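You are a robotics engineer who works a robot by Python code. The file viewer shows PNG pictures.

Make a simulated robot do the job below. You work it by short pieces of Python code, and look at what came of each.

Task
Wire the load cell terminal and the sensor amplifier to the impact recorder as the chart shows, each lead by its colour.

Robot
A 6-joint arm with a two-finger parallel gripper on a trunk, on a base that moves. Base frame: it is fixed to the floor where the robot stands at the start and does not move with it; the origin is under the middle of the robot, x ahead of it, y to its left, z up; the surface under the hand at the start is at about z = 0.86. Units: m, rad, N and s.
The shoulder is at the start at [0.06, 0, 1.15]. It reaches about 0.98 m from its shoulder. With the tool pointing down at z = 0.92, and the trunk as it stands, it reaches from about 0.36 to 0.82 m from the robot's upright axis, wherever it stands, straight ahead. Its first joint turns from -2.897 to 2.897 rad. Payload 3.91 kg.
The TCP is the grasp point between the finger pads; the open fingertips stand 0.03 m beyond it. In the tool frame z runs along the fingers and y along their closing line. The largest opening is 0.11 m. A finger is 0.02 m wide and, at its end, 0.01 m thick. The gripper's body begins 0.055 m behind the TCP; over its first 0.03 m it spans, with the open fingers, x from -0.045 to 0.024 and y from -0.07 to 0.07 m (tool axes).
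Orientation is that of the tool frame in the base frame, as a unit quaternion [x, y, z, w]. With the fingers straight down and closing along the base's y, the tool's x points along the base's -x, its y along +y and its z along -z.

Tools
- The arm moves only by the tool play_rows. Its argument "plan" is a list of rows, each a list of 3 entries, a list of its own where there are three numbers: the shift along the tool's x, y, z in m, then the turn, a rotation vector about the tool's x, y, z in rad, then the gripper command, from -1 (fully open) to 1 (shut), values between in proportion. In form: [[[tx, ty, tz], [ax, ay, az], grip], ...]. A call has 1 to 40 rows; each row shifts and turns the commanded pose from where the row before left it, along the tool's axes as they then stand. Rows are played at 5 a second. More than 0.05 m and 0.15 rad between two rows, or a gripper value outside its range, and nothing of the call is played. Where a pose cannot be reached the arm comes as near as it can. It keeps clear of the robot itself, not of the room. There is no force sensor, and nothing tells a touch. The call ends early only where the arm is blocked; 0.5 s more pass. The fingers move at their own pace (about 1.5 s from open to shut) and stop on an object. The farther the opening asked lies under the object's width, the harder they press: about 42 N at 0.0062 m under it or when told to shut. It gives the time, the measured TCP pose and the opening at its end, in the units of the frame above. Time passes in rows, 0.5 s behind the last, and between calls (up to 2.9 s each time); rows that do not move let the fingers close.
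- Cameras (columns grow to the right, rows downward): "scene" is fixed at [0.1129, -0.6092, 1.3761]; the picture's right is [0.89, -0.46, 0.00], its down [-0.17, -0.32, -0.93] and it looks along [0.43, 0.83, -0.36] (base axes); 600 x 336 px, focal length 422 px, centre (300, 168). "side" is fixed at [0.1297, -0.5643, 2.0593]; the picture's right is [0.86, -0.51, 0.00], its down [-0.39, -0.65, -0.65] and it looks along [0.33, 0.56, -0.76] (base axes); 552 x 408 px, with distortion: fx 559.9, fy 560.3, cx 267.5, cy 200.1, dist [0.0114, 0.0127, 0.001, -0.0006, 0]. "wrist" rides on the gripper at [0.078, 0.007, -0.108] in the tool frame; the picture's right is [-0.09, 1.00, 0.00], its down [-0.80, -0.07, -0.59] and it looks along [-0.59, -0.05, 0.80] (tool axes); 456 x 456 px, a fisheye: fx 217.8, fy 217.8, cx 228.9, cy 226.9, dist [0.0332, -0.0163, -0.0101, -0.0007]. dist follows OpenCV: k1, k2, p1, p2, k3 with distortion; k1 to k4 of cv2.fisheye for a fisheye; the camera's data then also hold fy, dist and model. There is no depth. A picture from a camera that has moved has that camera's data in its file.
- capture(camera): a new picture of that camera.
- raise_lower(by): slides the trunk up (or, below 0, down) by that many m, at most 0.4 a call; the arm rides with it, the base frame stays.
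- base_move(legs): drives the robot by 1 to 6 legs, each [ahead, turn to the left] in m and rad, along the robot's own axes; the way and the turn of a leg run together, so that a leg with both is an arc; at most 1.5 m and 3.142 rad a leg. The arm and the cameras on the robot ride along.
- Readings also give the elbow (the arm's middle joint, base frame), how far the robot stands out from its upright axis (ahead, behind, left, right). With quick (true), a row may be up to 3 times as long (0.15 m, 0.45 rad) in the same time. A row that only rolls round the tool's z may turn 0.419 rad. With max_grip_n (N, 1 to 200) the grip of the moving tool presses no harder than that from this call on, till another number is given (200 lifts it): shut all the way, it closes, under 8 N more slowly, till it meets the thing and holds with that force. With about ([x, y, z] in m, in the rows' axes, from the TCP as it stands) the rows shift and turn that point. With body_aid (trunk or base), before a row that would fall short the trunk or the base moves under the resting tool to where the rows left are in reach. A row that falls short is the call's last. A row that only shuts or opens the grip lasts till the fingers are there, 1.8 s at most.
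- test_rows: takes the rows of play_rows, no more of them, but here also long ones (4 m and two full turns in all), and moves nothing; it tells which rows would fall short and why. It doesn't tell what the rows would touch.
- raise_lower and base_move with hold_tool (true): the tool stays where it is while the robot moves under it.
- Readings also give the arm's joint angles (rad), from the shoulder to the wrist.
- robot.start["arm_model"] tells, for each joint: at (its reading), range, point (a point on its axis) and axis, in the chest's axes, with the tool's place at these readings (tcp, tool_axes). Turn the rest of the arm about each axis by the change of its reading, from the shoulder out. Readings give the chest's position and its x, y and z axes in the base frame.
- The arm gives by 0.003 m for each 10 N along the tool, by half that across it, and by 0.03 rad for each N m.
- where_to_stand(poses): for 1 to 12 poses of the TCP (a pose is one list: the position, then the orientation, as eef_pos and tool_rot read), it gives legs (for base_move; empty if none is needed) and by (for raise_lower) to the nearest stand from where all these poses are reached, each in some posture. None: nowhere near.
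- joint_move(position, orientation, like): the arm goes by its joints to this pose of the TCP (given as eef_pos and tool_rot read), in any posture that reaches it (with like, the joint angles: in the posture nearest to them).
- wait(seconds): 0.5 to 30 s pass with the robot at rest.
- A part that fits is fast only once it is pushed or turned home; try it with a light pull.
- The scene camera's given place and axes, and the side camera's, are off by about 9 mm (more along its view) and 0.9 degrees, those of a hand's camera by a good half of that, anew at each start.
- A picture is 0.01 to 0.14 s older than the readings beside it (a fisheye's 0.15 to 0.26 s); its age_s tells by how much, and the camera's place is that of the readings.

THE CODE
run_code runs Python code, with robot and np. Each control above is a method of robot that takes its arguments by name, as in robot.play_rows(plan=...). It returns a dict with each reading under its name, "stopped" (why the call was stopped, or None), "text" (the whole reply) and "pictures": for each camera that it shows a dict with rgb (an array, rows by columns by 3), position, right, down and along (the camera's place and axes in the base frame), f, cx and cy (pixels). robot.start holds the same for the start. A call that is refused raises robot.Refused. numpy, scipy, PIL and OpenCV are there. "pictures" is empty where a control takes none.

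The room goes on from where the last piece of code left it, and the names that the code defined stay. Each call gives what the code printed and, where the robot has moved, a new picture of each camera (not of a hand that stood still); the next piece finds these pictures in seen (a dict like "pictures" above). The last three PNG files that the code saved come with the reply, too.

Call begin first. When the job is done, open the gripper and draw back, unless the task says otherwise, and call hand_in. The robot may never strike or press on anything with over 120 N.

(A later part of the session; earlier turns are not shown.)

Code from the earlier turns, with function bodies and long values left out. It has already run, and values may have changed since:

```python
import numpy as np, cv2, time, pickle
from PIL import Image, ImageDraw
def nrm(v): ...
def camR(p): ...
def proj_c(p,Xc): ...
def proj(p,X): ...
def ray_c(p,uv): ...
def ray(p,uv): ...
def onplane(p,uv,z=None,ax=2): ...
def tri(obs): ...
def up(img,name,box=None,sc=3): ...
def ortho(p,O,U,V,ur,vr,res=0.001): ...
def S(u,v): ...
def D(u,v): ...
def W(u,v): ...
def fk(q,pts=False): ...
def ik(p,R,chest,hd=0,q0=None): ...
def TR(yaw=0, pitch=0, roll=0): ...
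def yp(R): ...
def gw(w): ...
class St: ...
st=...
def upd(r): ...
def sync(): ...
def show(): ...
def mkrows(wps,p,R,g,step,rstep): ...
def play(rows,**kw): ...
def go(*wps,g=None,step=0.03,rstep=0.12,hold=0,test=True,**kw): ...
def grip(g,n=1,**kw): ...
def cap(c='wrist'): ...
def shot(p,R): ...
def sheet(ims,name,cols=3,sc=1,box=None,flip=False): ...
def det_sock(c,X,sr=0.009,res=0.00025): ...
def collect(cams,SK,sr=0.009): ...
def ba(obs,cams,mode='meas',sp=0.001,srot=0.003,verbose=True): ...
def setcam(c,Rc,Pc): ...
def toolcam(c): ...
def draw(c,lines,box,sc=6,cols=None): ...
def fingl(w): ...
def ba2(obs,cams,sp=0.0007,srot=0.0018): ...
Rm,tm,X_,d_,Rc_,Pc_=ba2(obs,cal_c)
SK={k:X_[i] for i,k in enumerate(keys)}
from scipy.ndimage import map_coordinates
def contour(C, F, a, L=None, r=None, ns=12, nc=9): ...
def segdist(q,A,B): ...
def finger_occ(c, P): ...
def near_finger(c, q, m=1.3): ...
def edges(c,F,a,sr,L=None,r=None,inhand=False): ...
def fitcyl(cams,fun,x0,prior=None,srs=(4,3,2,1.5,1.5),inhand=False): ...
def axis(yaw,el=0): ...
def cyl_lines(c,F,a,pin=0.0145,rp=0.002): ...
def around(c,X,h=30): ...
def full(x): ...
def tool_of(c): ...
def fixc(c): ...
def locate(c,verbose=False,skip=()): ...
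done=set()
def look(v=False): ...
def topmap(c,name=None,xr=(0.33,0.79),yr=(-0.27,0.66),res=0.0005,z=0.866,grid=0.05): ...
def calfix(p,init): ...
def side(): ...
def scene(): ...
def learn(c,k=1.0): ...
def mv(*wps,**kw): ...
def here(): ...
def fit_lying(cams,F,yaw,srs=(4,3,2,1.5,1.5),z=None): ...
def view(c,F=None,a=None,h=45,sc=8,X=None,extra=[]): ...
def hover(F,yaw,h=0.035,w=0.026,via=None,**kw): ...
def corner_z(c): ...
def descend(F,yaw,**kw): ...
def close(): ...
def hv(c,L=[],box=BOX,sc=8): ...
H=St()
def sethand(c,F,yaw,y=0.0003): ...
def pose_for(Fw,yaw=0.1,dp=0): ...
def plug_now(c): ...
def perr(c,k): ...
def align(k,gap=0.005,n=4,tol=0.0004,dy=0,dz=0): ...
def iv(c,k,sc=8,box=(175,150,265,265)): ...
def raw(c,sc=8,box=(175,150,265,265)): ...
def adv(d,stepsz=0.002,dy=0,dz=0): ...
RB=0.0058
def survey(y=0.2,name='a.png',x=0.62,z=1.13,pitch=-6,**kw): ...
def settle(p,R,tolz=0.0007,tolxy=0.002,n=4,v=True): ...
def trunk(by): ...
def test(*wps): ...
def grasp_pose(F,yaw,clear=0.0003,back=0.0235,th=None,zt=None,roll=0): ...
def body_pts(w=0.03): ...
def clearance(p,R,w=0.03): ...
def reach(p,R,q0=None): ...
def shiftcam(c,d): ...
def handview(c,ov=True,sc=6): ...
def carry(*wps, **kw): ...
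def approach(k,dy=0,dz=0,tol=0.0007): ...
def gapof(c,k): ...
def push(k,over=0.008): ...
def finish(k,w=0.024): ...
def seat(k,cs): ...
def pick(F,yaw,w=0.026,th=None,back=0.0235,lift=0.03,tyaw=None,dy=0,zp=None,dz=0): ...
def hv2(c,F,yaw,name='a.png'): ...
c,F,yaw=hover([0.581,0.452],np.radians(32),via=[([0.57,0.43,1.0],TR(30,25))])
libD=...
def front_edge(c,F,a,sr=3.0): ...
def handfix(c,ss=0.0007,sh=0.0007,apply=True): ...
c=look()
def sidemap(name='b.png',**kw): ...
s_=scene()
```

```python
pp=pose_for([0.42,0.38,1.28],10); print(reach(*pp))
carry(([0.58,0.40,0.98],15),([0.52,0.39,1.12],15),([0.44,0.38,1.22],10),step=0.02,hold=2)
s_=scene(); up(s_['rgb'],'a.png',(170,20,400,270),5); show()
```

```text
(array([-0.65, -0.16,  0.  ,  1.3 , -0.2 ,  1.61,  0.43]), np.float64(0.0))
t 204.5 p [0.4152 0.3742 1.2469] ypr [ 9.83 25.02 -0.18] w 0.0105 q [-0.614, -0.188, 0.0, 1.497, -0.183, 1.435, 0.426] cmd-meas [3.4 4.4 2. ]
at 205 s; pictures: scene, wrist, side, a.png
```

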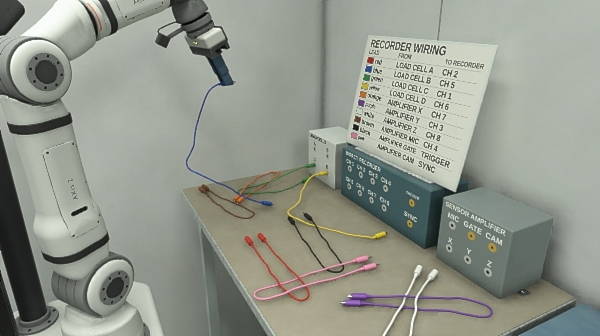

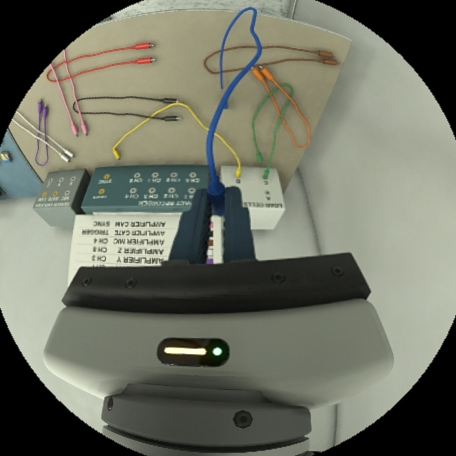

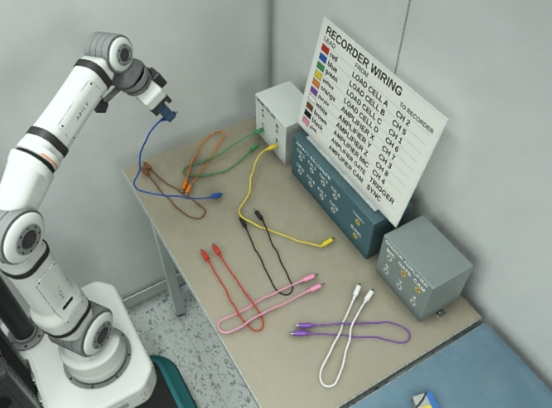

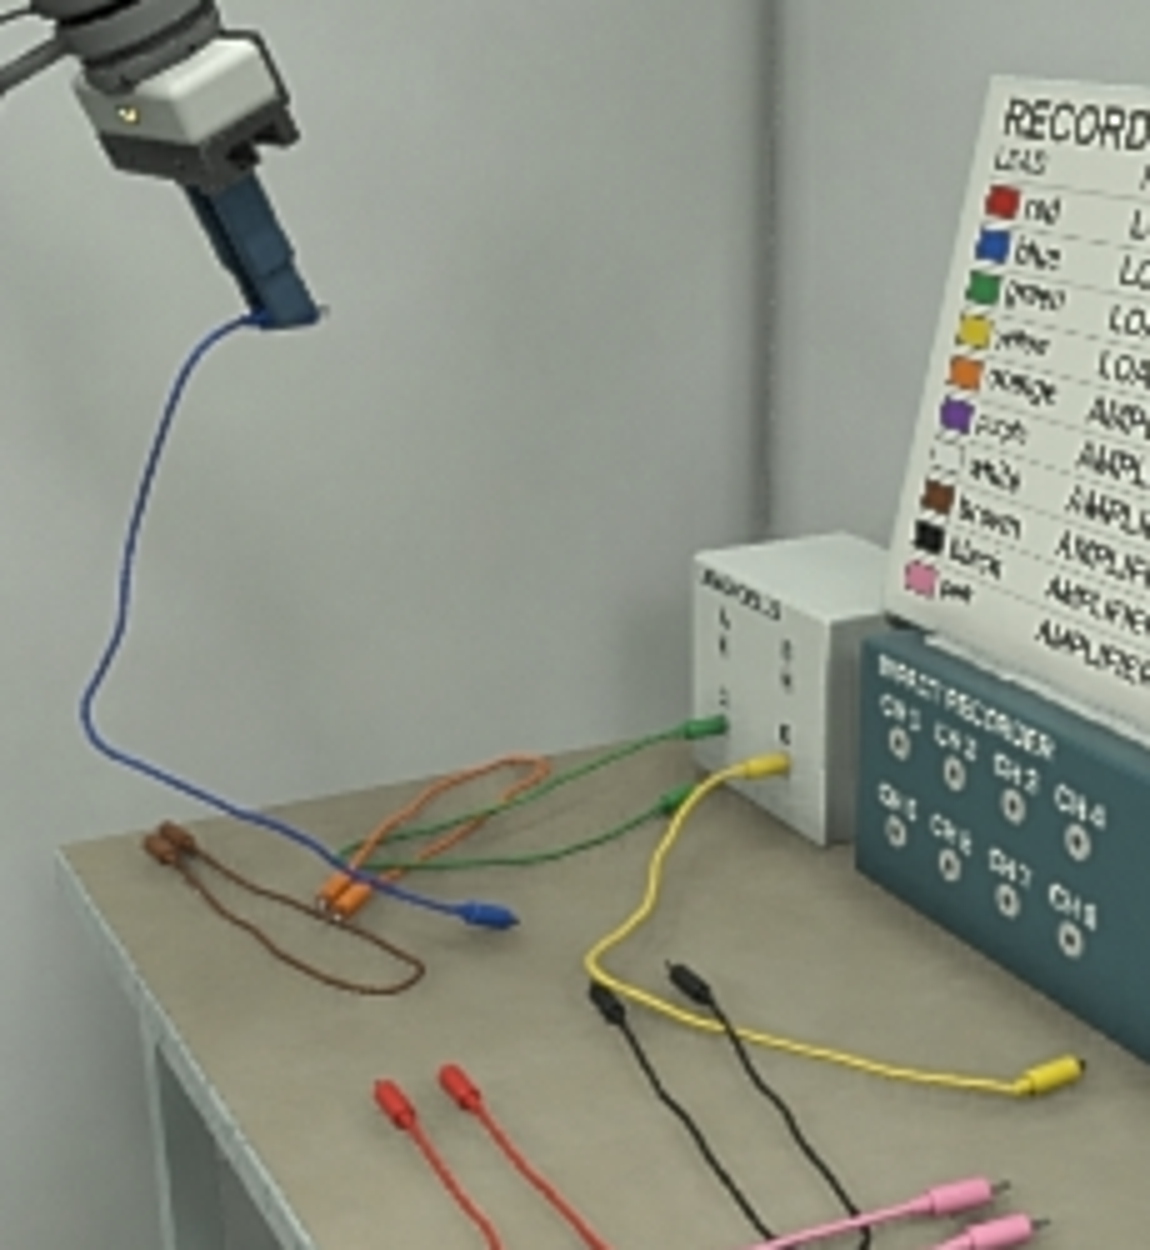

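```python
carry(([0.47,0.27,1.17],30),([0.54,0.22,1.08],40),step=0.02,hold=1)
s_=scene(); A_=np.array(up(s_['rgb'],None,(170,80,400,300),4))
carry(([0.63,0.25,0.99],35),step=0.02,hold=1)
s_=scene(); B_=np.array(up(s_['rgb'],None,(170,80,400,300),4)); sheet([A_,B_],'a.png',2)
```

```text
at 211 s; pictures: scene, wrist, side, a.png
```

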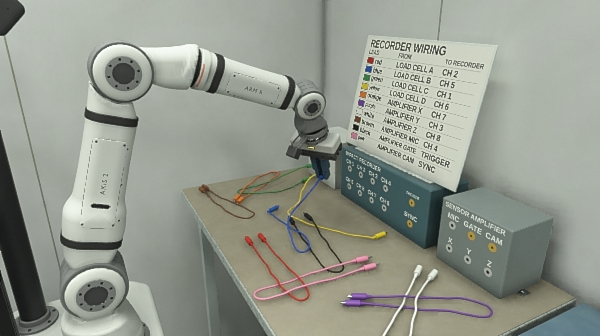

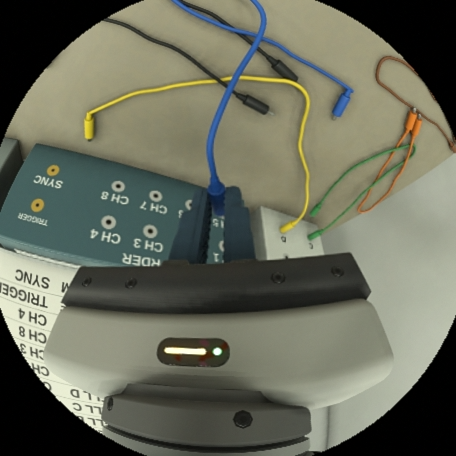

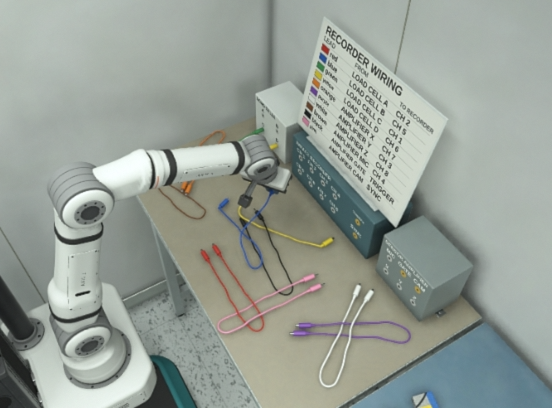

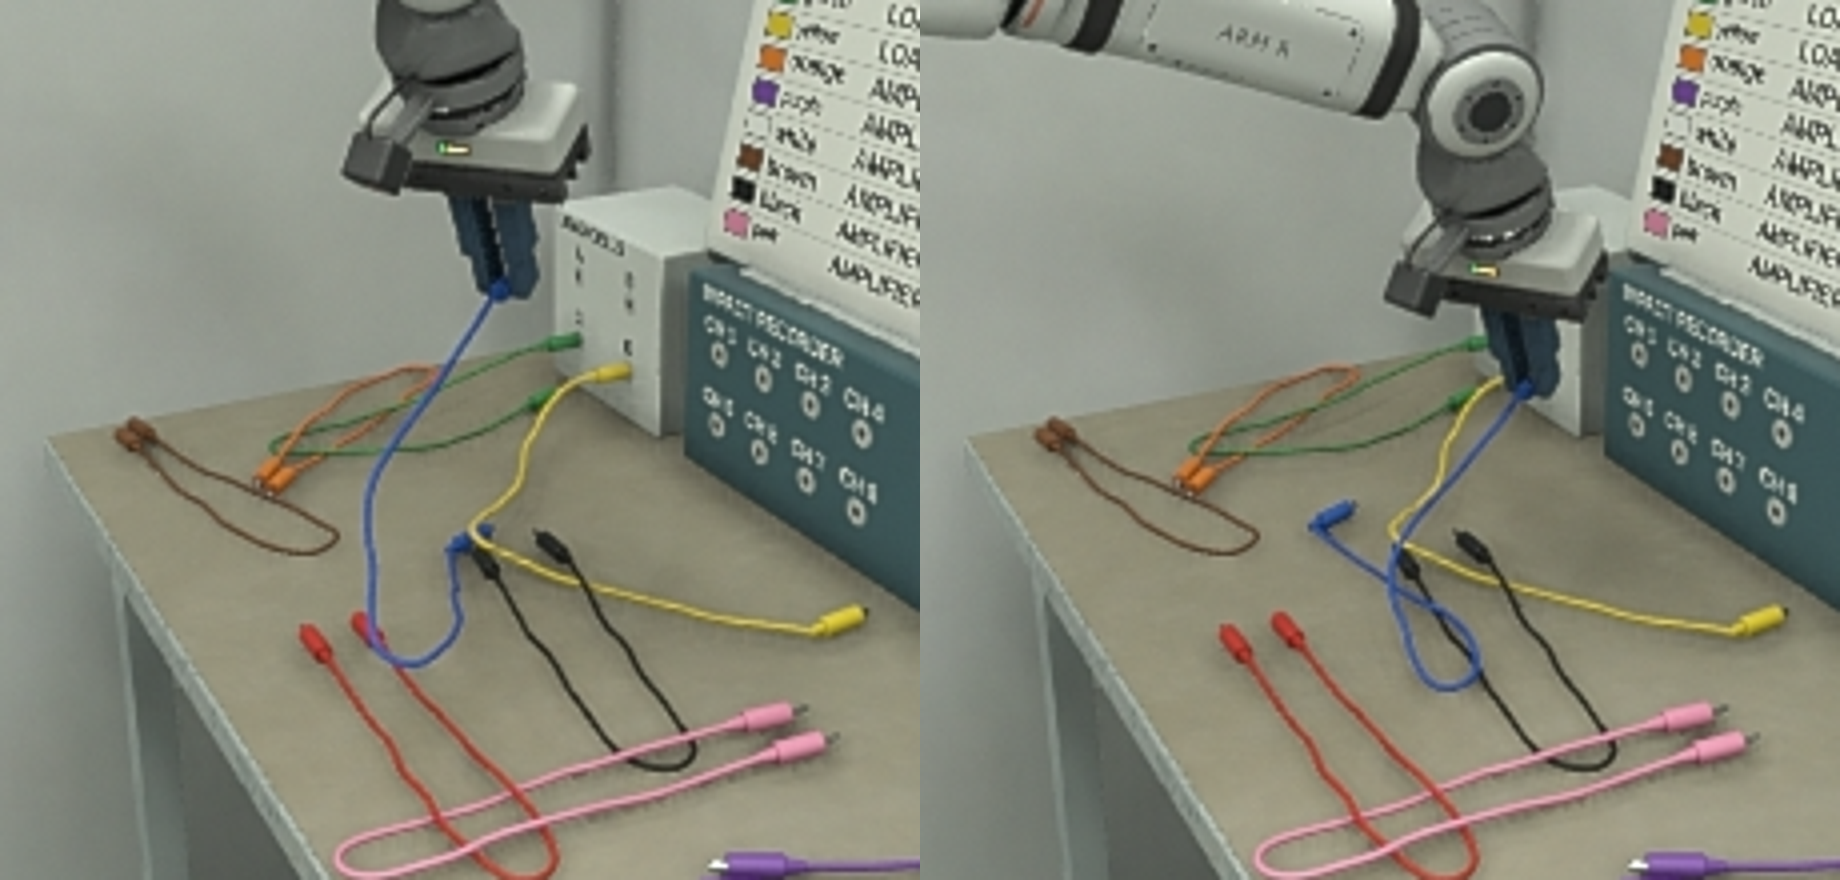

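```python
carry(([0.68,0.31,0.935],10),([0.705,0.328,0.91],0),step=0.015,hold=1)
c=approach('CH5'); handfix(H.first,apply=False)
sheet([handview(H.first,sc=8),raw(c),iv(c,'CH5')],'a.png',3,0.9)
```

```text
tip-socket mm [-16.6   1.1  -0.1] front gap 26.6 yaw,el [ 0.21 -0.13] ns 6
   tip-socket mm [-12.5  -0.4  -0.1] front gap 22.5 yaw,el [ 0.19 -0.15] ns 7
   tip-socket mm [-8.8 -0.5  0.3] front gap 18.8 yaw,el [ 0.23 -0.34] ns 5
   tip-socket mm [-1.9 -0.9 -0.2] front gap 11.9 yaw,el [0.19 0.26] ns 8
   tip-socket mm [-0.5 -0.6  0.6] front gap 10.5 yaw,el [-0.03  0.28] ns 7
   tip-socket mm [-1.  -0.  -0.5] front gap 11.0 yaw,el [-0.28  0.07] ns 7
handfix edge px 1.6 grad 35 ds,dh mm [0.56 0.96]
at 218 s; pictures: scene, wrist, side, a.png
```

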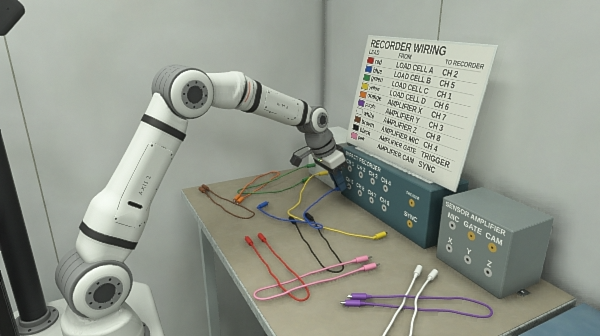

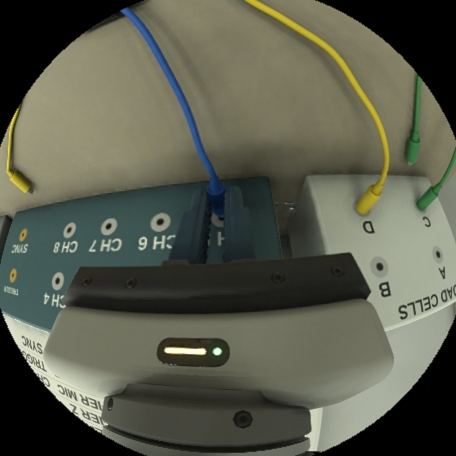

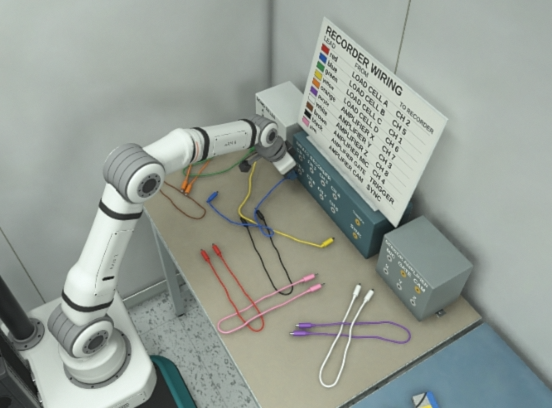

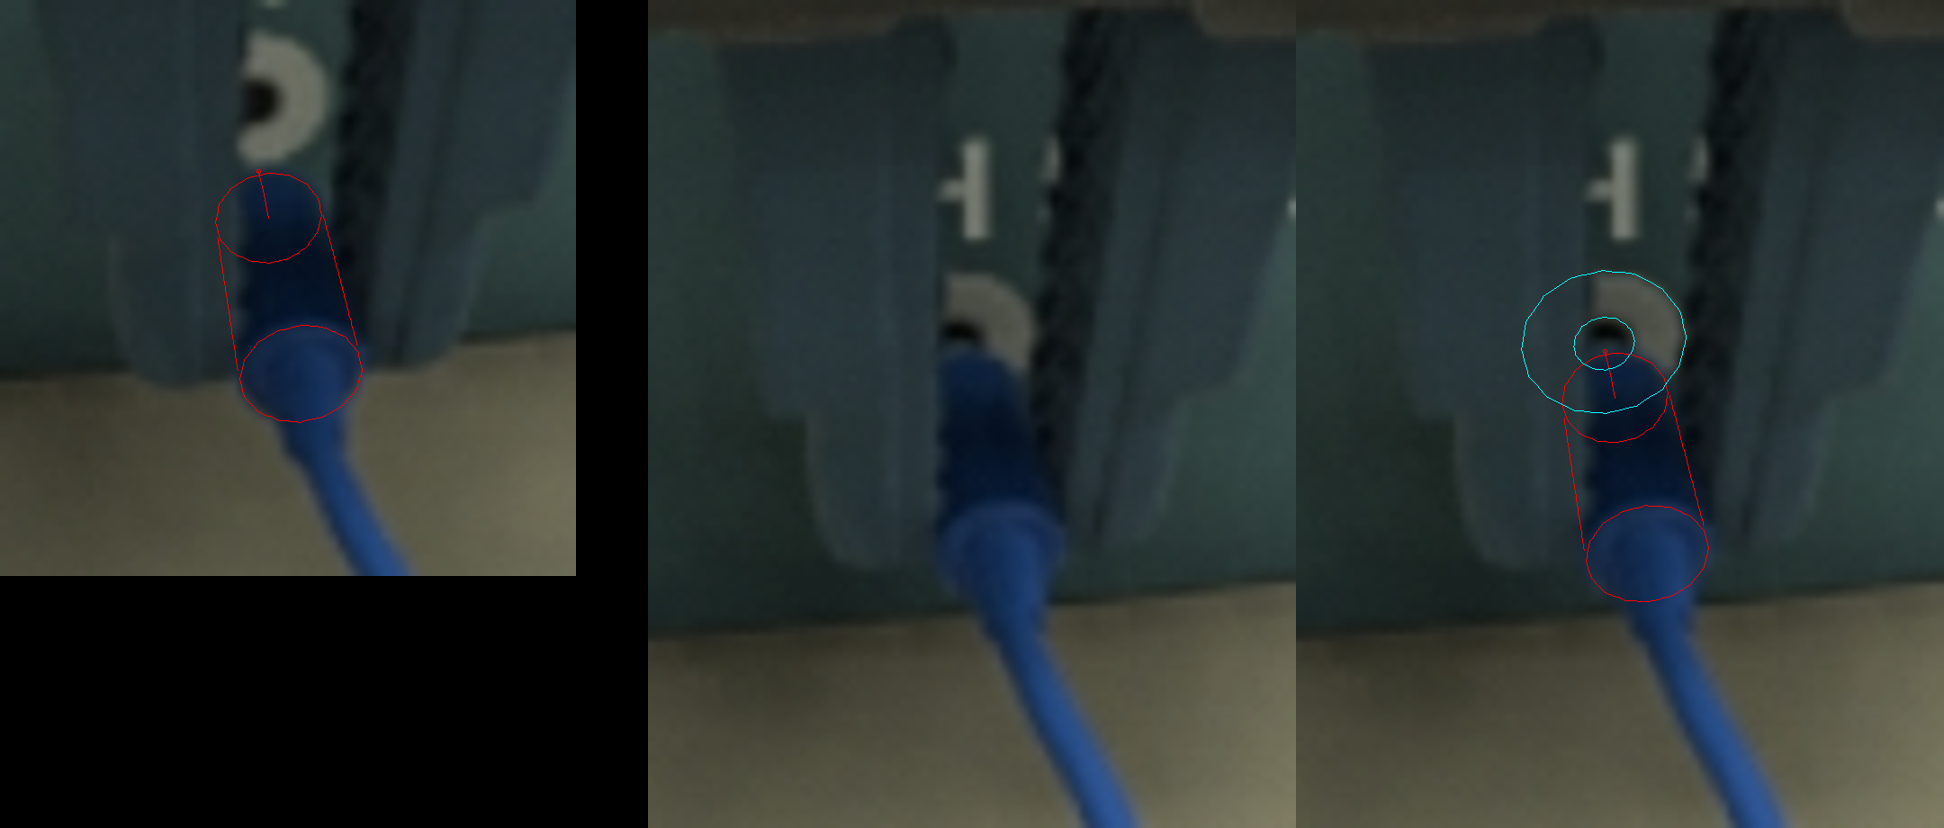

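```python
if push('CH5'):
    c=finish('CH5')
    cs=survey(0.33,x=0.62,z=1.08,xr=(0.38,0.79),yr=(0.0,0.66),res=0.0004)
```

```text
tip-socket mm [ 0.5  0.2 -0.4] front gap 9.5 yaw,el [-0.3 -0.2] ns 7
      lag 3.5
   tip-socket mm [ 2.5  0.3 -0.4] front gap 7.5 yaw,el [-0.31 -0.36] ns 8
      lag 5.5
   tip-socket mm [ 7.   0.2 -0.4] front gap 3.0 yaw,el [-0.33 -0.89] ns 8
   tip-socket mm [ 9.6  0.2 -0.3] front gap 0.4 yaw,el [-0.32 -1.01] ns 8
   tip-socket mm [ 9.6  0.2 -0.4] front gap 0.4 yaw,el [-0.28 -1.34] ns 8
home gap 0.4 lag 10.4 w 0.0105
pull: moved 0.6
   tip-socket mm [ 9.   0.2 -0.2] front gap 1.0 yaw,el [-0.25  0.4 ] ns 8
re-press 0.7
seat offset mm 0.23 65
at 230 s; pictures: scene, wrist, side, b.png, c.png, a.png
```

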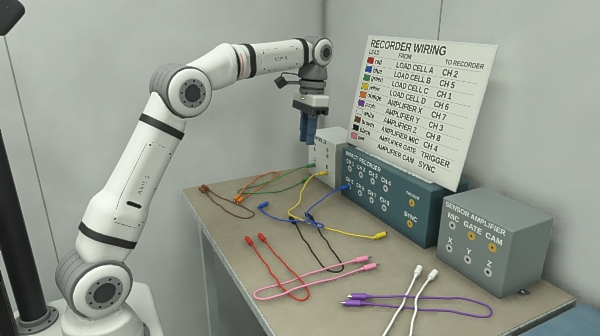

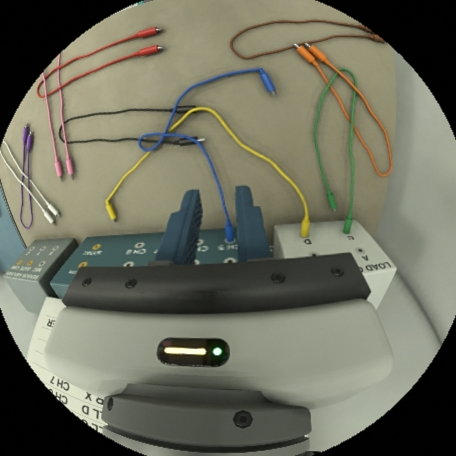

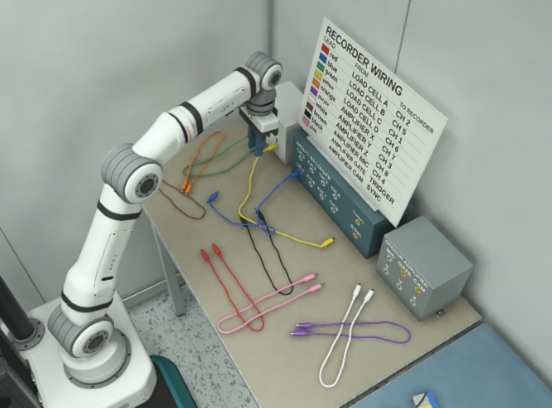

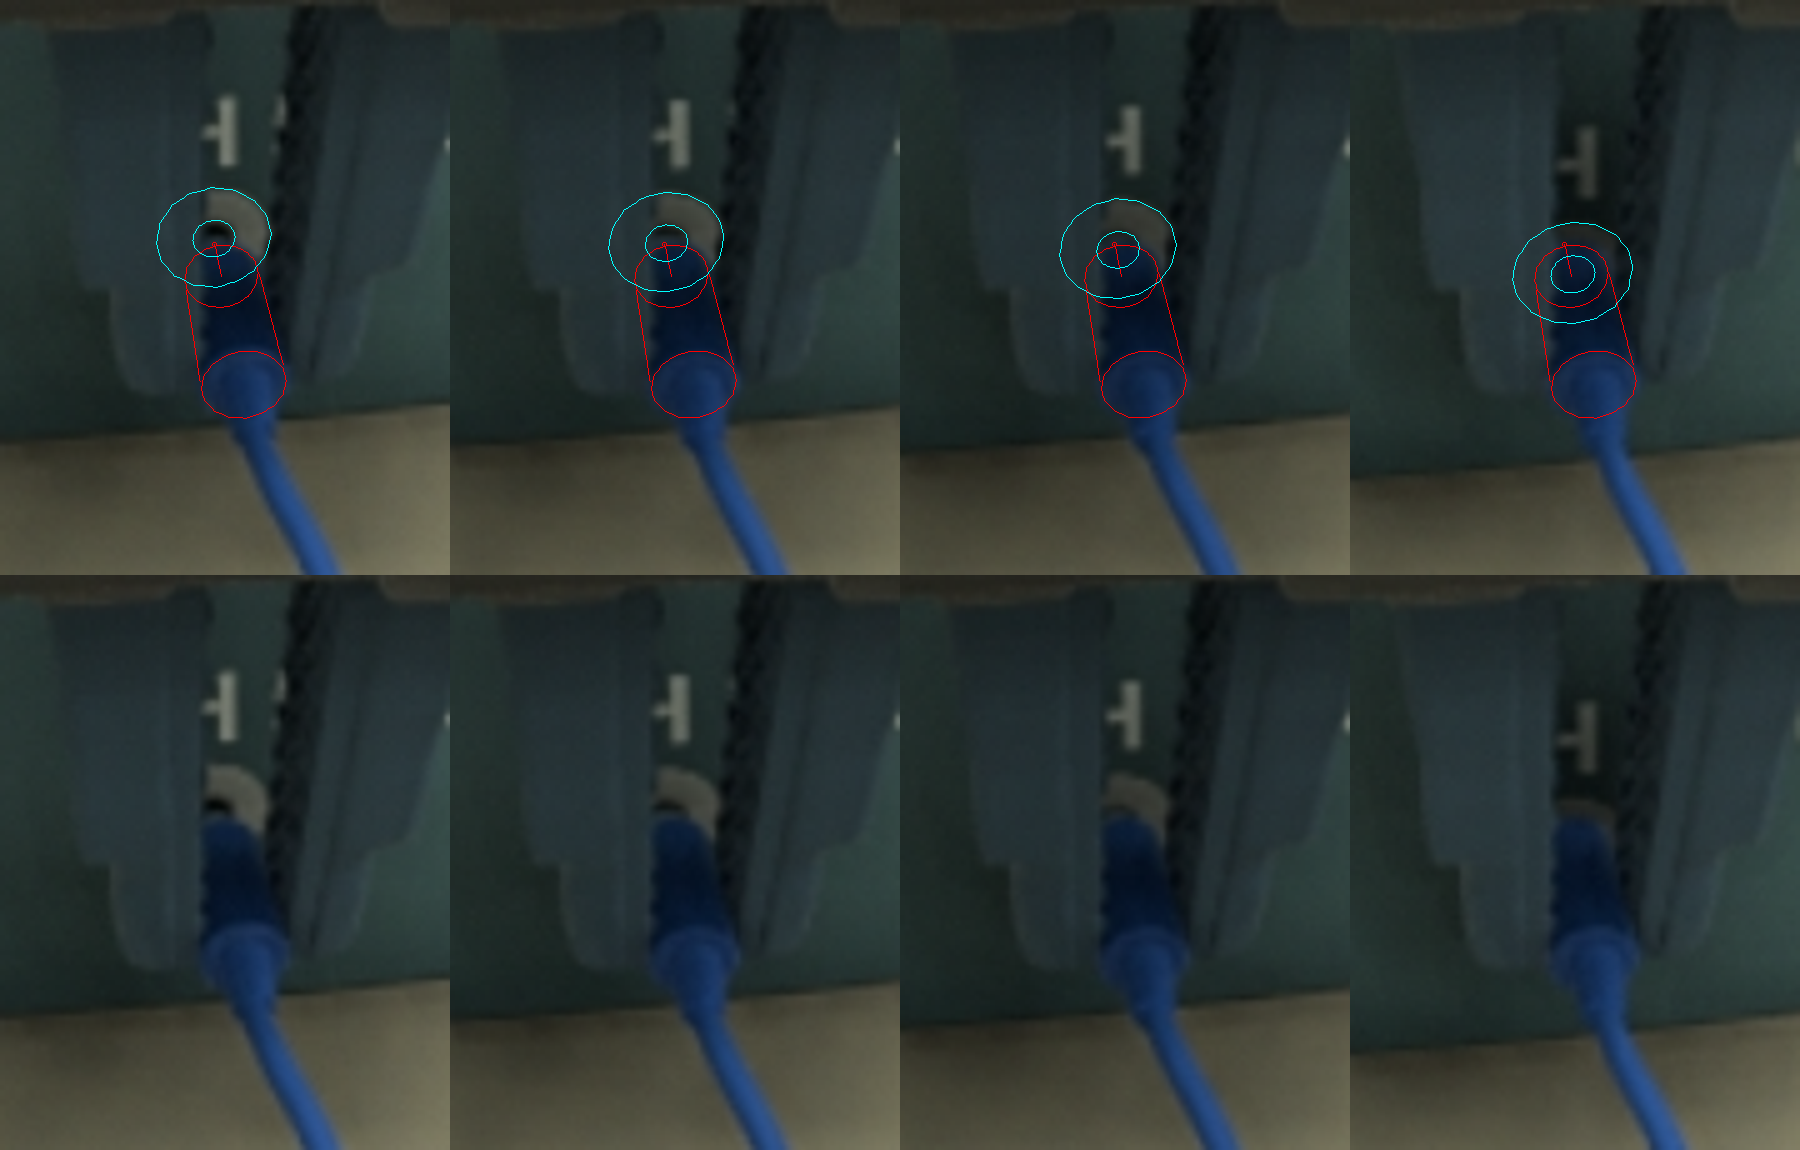

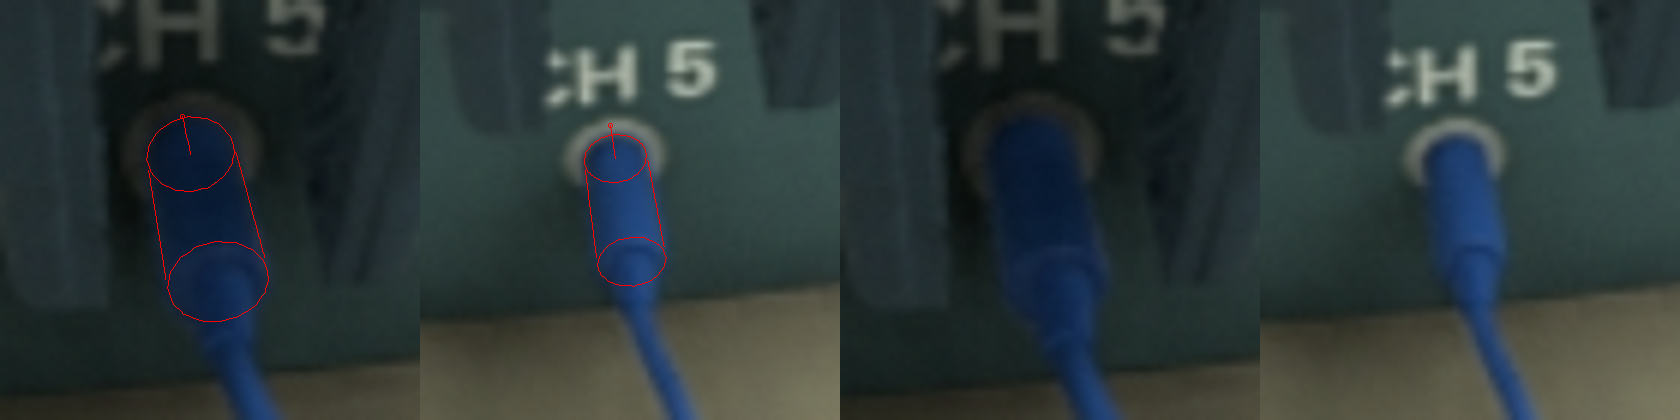

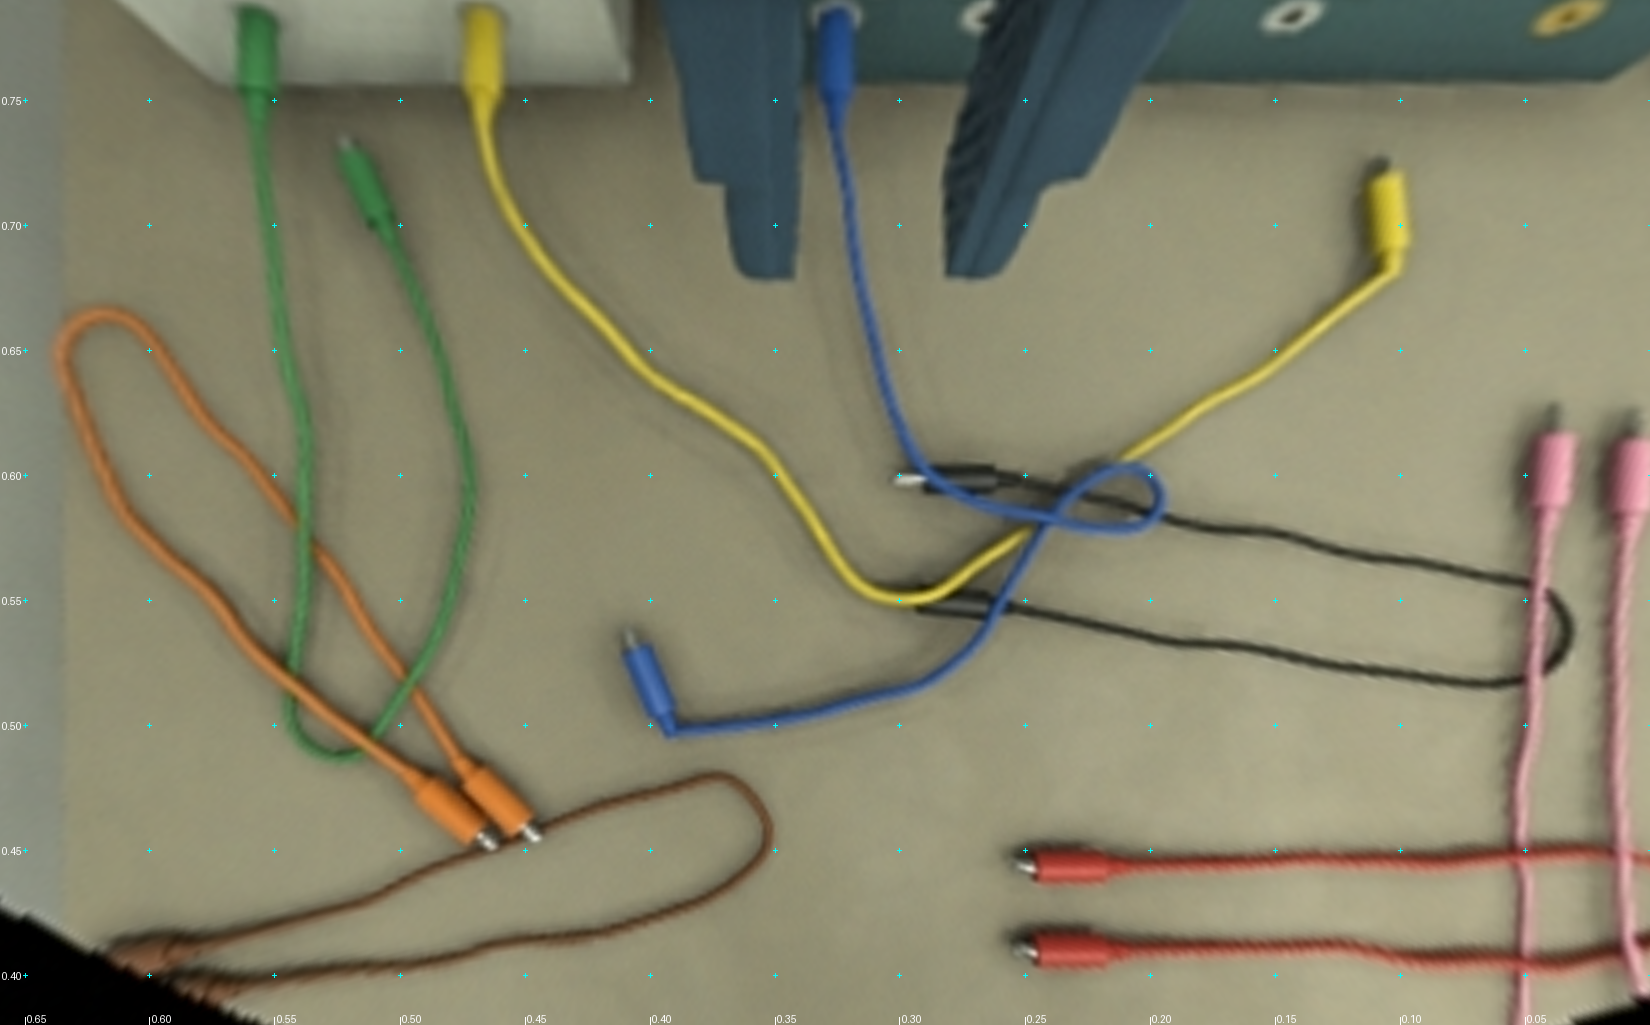

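```python
libE=r'''
def elof(c): return float(np.degrees(np.arcsin(plug_now(c)[1][2])))
def release(k,w=0.024):
    grip(gw(w)); play([[[0,0,0],[0,0,0],st.g]]*2); c4=look(); done.add(k)
    p,R=here(); mv((p+[-0.012,0,0.028],R,0.01),(p+[-0.04,0,0.065],R),hold=2); c5=look(); learn(c5)
    seat(k,[c4,c5]); return c5
def finish(k,w=0.024):
    xp=st.cp[0]; c=look(); e=elof(c)
    c=adv(-0.005,0.004); e=elof(c)
    c=adv(-np.clip((0.15-e)/0.16*0.001,0.001,0.007),0.003); print('pull: moved',round((gapof(c,k)-H.g2)*1000,1),'el',round(elof(c),2)); xn=st.cp[0]
    c=adv(xp-st.cp[0],0.003); g=gapof(c,k); print('re-press',round((g-H.g2)*1000,1),'el',round(elof(c),2))
    if g-H.g2>0.0003 or elof(c)>-1.15:
        c=adv(0.002); print('more',round((gapof(c,k)-H.g2)*1000,1),'el',round(elof(c),2))
    c=adv(xn+0.004-st.cp[0],0.003); print('relax',round((gapof(c,k)-H.g2)*1000,1),'el',round(elof(c),2))
    return release(k,w)
def repress(k,w=0.024):
    H.F=np.array([-0.0130,0.0001,0.0338]); H.th=25.0; H.a=np.array([-np.cos(np.radians(25)),0,np.sin(np.radians(25))])
    p,R=pose_for(SK[k]+[0.0003,0,0])
    mv((p+[-0.04,0,0.065],R),(p+[-0.012,0,0.028],R,0.015),g=gw(w),hold=2); c=look(); learn(c)
    mv((p+[-0.003,0,0.004],R,0.008),hold=1); c=look(); learn(c,0.7)
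    mv((p,R,0.003),hold=2); c=look(); perr(c,k); ca=c
    c=close(); perr(c,k); g0=gapof(c,k); x0=st.cp[0]; cb=c
    for d in (0.005,0.003,0.002,0.002):
        c=adv(d); print('push',round((st.cp[0]-x0)*1000,1),'moved',round((g0-gapof(c,k))*1000,1),'el',round(elof(c),2))
        if elof(c)<-1.4: break
    cc=c; c=adv(x0+0.002-st.cp[0],0.003); print('relax moved',round((g0-gapof(c,k))*1000,1),'el',round(elof(c),2))
    sheet([raw(x,5) for x in (ca,cb,cc,c)],'b.png',4)
    return release(k,w)
'''
open('libE.py','w').write(libE); exec(libE)
c=repress('CH5')
```

```text
tip-socket mm [10.6 -1.  -2.2] front gap -0.6 yaw,el [-0.2  -0.04] ns 8
width 0.0107
  locate n 7 d [ 0.1 -0.  -0.3] [ 0.   -0.06 -0.09] res 0.05
   tip-socket mm [10.5  0.1 -2.3] front gap -0.5 yaw,el [-0.04 -0.05] ns 7
push 5.0 moved 0.1 el -0.52
push 8.0 moved 0.1 el -0.99
push 10.0 moved 0.1 el -1.25
push 12.0 moved 0.1 el -1.66
relax moved 0.3 el -0.34
seat offset mm -0.08 70
at 242 s; pictures: scene, wrist, side, b.png, c.png
```

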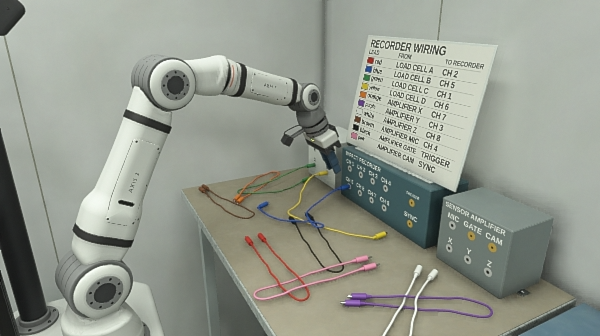

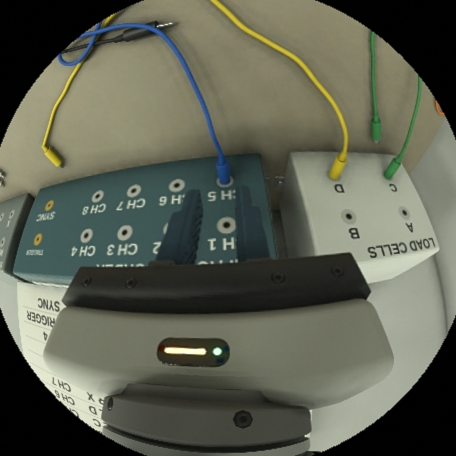

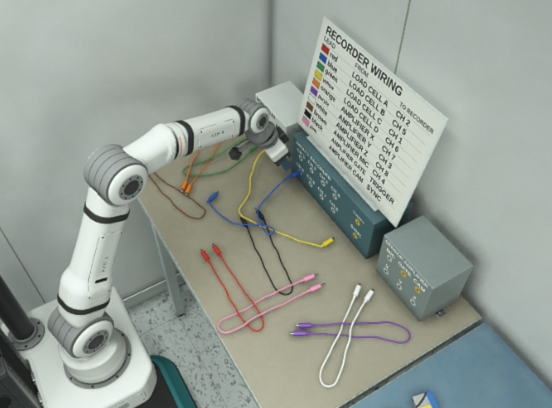

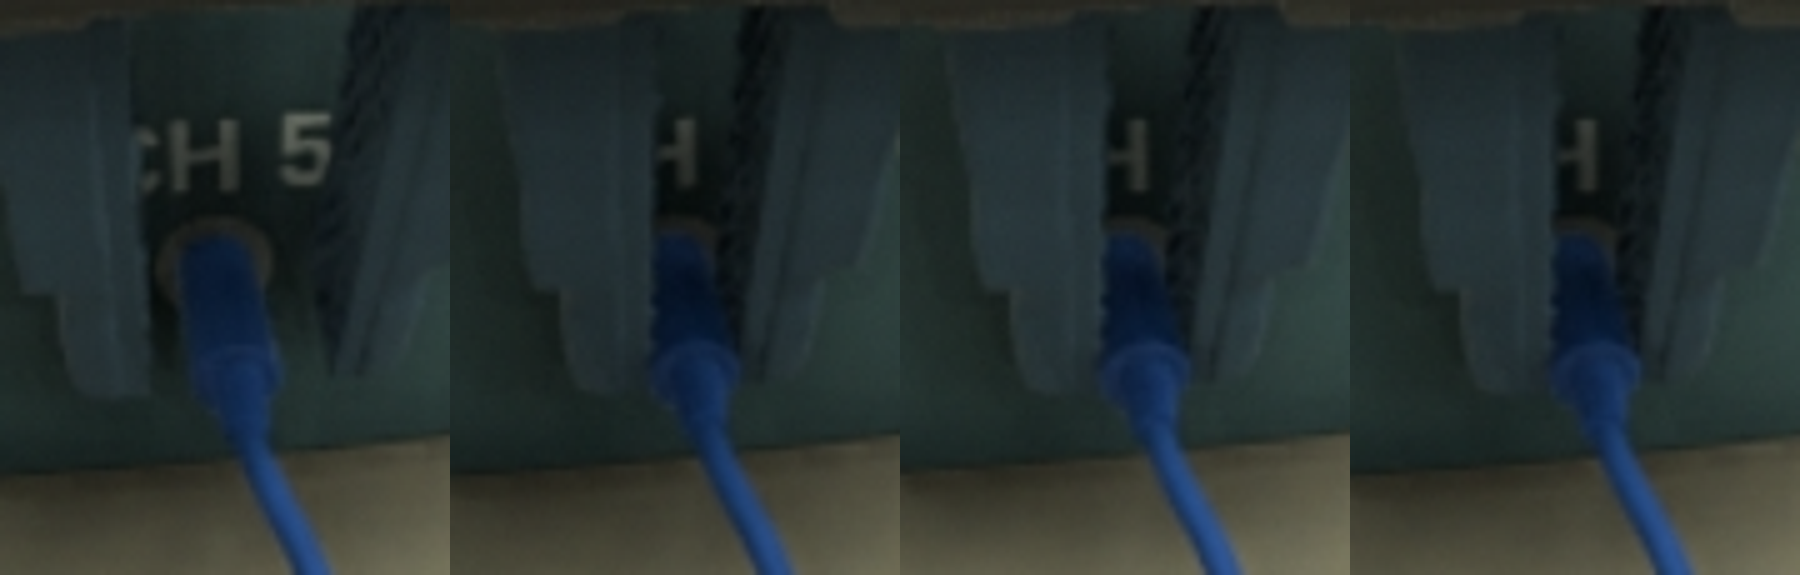

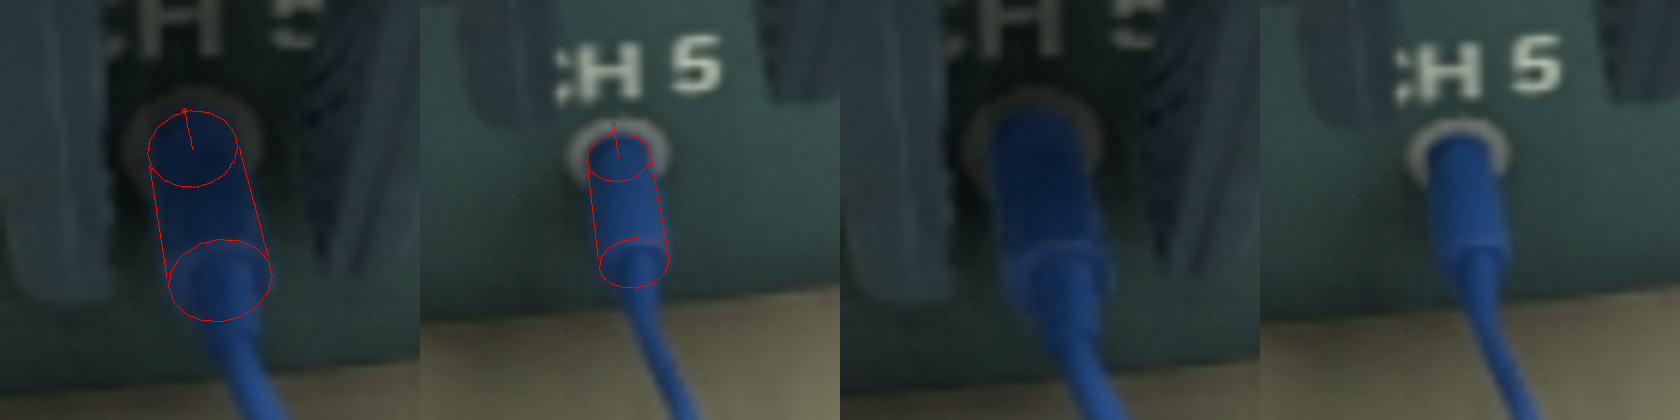

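```python
def sideview(k,x=0.675,z=0.975):
    p=np.array([x,SK[k][1]-0.06,z]); R=TR(-90,12); assert clearance(p,R)['panel']>5,clearance(p,R)
    mv((p,R),hold=2); return look(True)
print(reach(np.array([0.675,0.27,0.975]),TR(-90,12)),reach(np.array([0.675,0.47,0.975]),TR(-90,12)))
mv(([0.63,0.30,1.0],TR(0,15)),([0.63,0.28,1.0],TR(-90,12)),rstep=0.14)
sv={k:sideview(k) for k in ('CH5','D','C')}
def planview(c,k,res=0.0001):
    im=Image.fromarray(ortho(c,SK[k],[0,-1,0],[-1,0,0],(-0.018,0.018),(-0.008,0.045),res)); d=ImageDraw.Draw(im)
    for x in (0,0.0275): d.line([(0,(x+0.008)/res),(100,(x+0.008)/res)],fill=(255,0,0)); d.line([(260,(x+0.008)/res),(360,(x+0.008)/res)],fill=(255,0,0))
    return np.array(im)
sheet([planview(sv[k],k) for k in sv],'a.png',3,1.4)
for k in sv:
    x,inf=fitcyl([sv[k]],lambda x:(SK[k]+axis(0)*x[0],axis(x[1])),[0.0,0.0],prior=lambda x:x/[0.005,0.05],srs=(2,1.5,1.5)); print(k,x*[1000,57],inf['n'])
```

```text
(array([-0.21,  0.56,  0.  ,  1.23, -0.21,  1.4 ,  1.82]), np.float64(0.0)) (array([-0.5 ,  0.8 ,  0.  ,  0.81, -0.18,  1.63,  2.07]), np.float64(0.0))
  locate n 4 d [ 0.3  0.1 -2.6] [-0.02 -0.04  0.01] res 0.04
  locate n 1 d [-0.2  1.1 -0.5] [-0.    0.01  0.03] res 0.0
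  locate n 2 d [ 0.8 -0.2 -1.2] [-0.05  0.02  0.15] res 0.03
CH5 [0.2695 0.4875] 37
D [-0.0178  0.1267] 36
C [0.4315 1.4608] 34
at 249 s; pictures: scene, wrist, side, a.png
```

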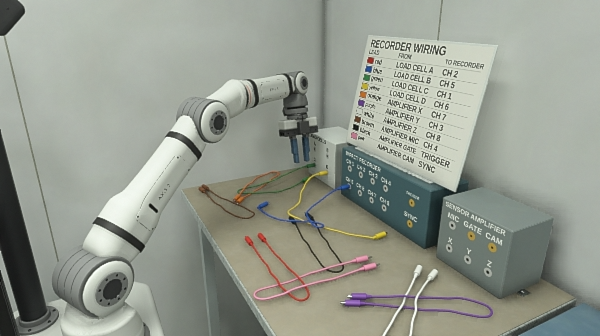

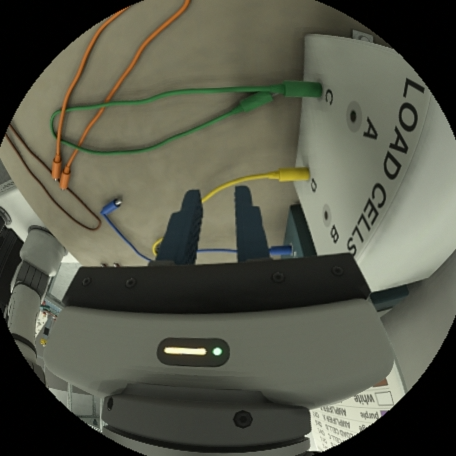

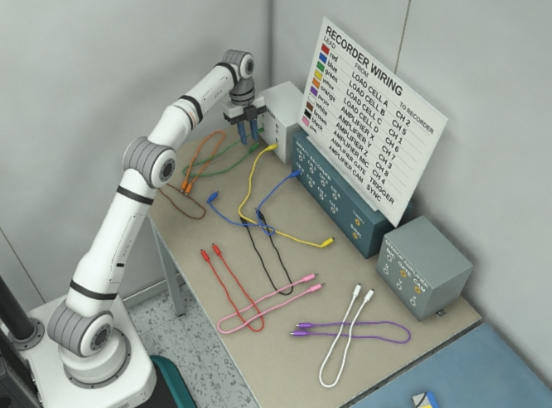

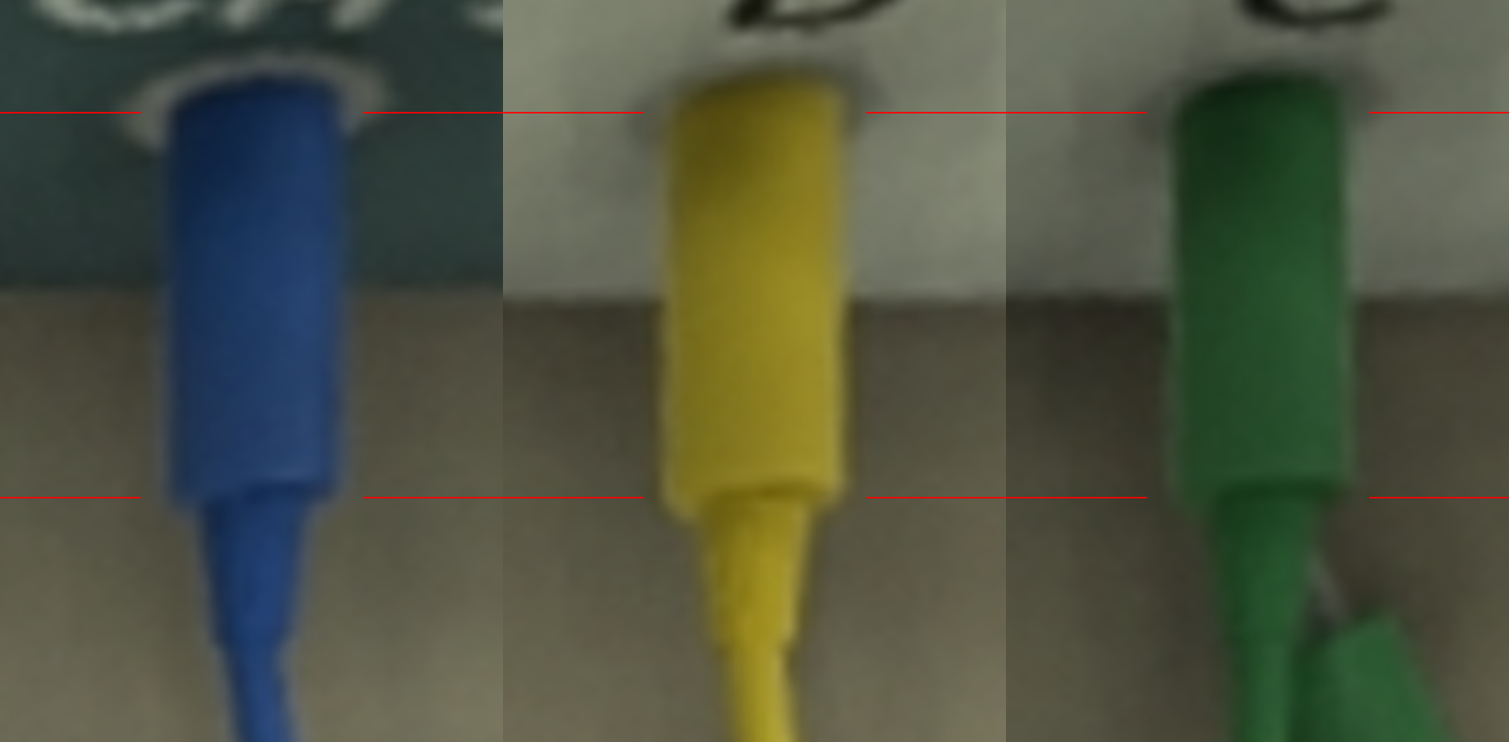

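```python
src=open('libC.py').read().replace("dy=0,zp=None,dz=0):","dy=0,zp=None,dz=0,lv=None):").replace("mv((p+[0,0,lift],R,0.012),hold=2); c3=look(); learn(c3); H.c3=c3","mv(*([(p+[0,0,lift],R,0.012)] if lv is None else [(p+np.array(v_),R,0.008) for v_ in lv]),hold=2); c3=look(); learn(c3); H.c3=c3; handfix(c2,apply=False); handfix(c3,apply=False)").replace("if c2['ns']<3:\n        tp1,R1=tool_of(c1s); c2s=c1s","pass").replace("m=(cz+cz2)/2 if c2['ns']<3 else None","m=(cz+cz2)/2 if c2['ns']<1 else None")
open('libC.py','w').write(src); exec(src)
Fg,yg,inf=fit_lying([cs],[0.728,0.520],np.radians(22)); print(Fg,np.degrees(yg))
p,R=grasp_pose(Fg,np.radians(18)); print(clearance(p,R))
mv(([0.64,0.47,1.02],TR(-90,12)),([0.64,0.47,1.02],TR(18,25)),rstep=0.14,g=gw(0.021))
mv((p+[-0.01,-0.022,0.07],R),(p+[-0.005,-0.022,0.035],R,0.012),hold=2); c=look(True); learn(c)
F,yaw,inf=fit_lying([c],Fg,yg); print(F,np.degrees(yaw)); hv2(c,F,yaw,'b.png')
```

```text
[0.7265 0.5176 0.8666] 22.41607025329055
{'panel': 17.6, 'wall': 149, 'camz': 76}
  locate n 2 d [ 0.  -0.4 -0.3] [-0.02  0.   -0.  ] res 0.01
[0.726  0.5187 0.8666] 25.366436734781217
at 255 s; pictures: scene, wrist, side, b.png
```

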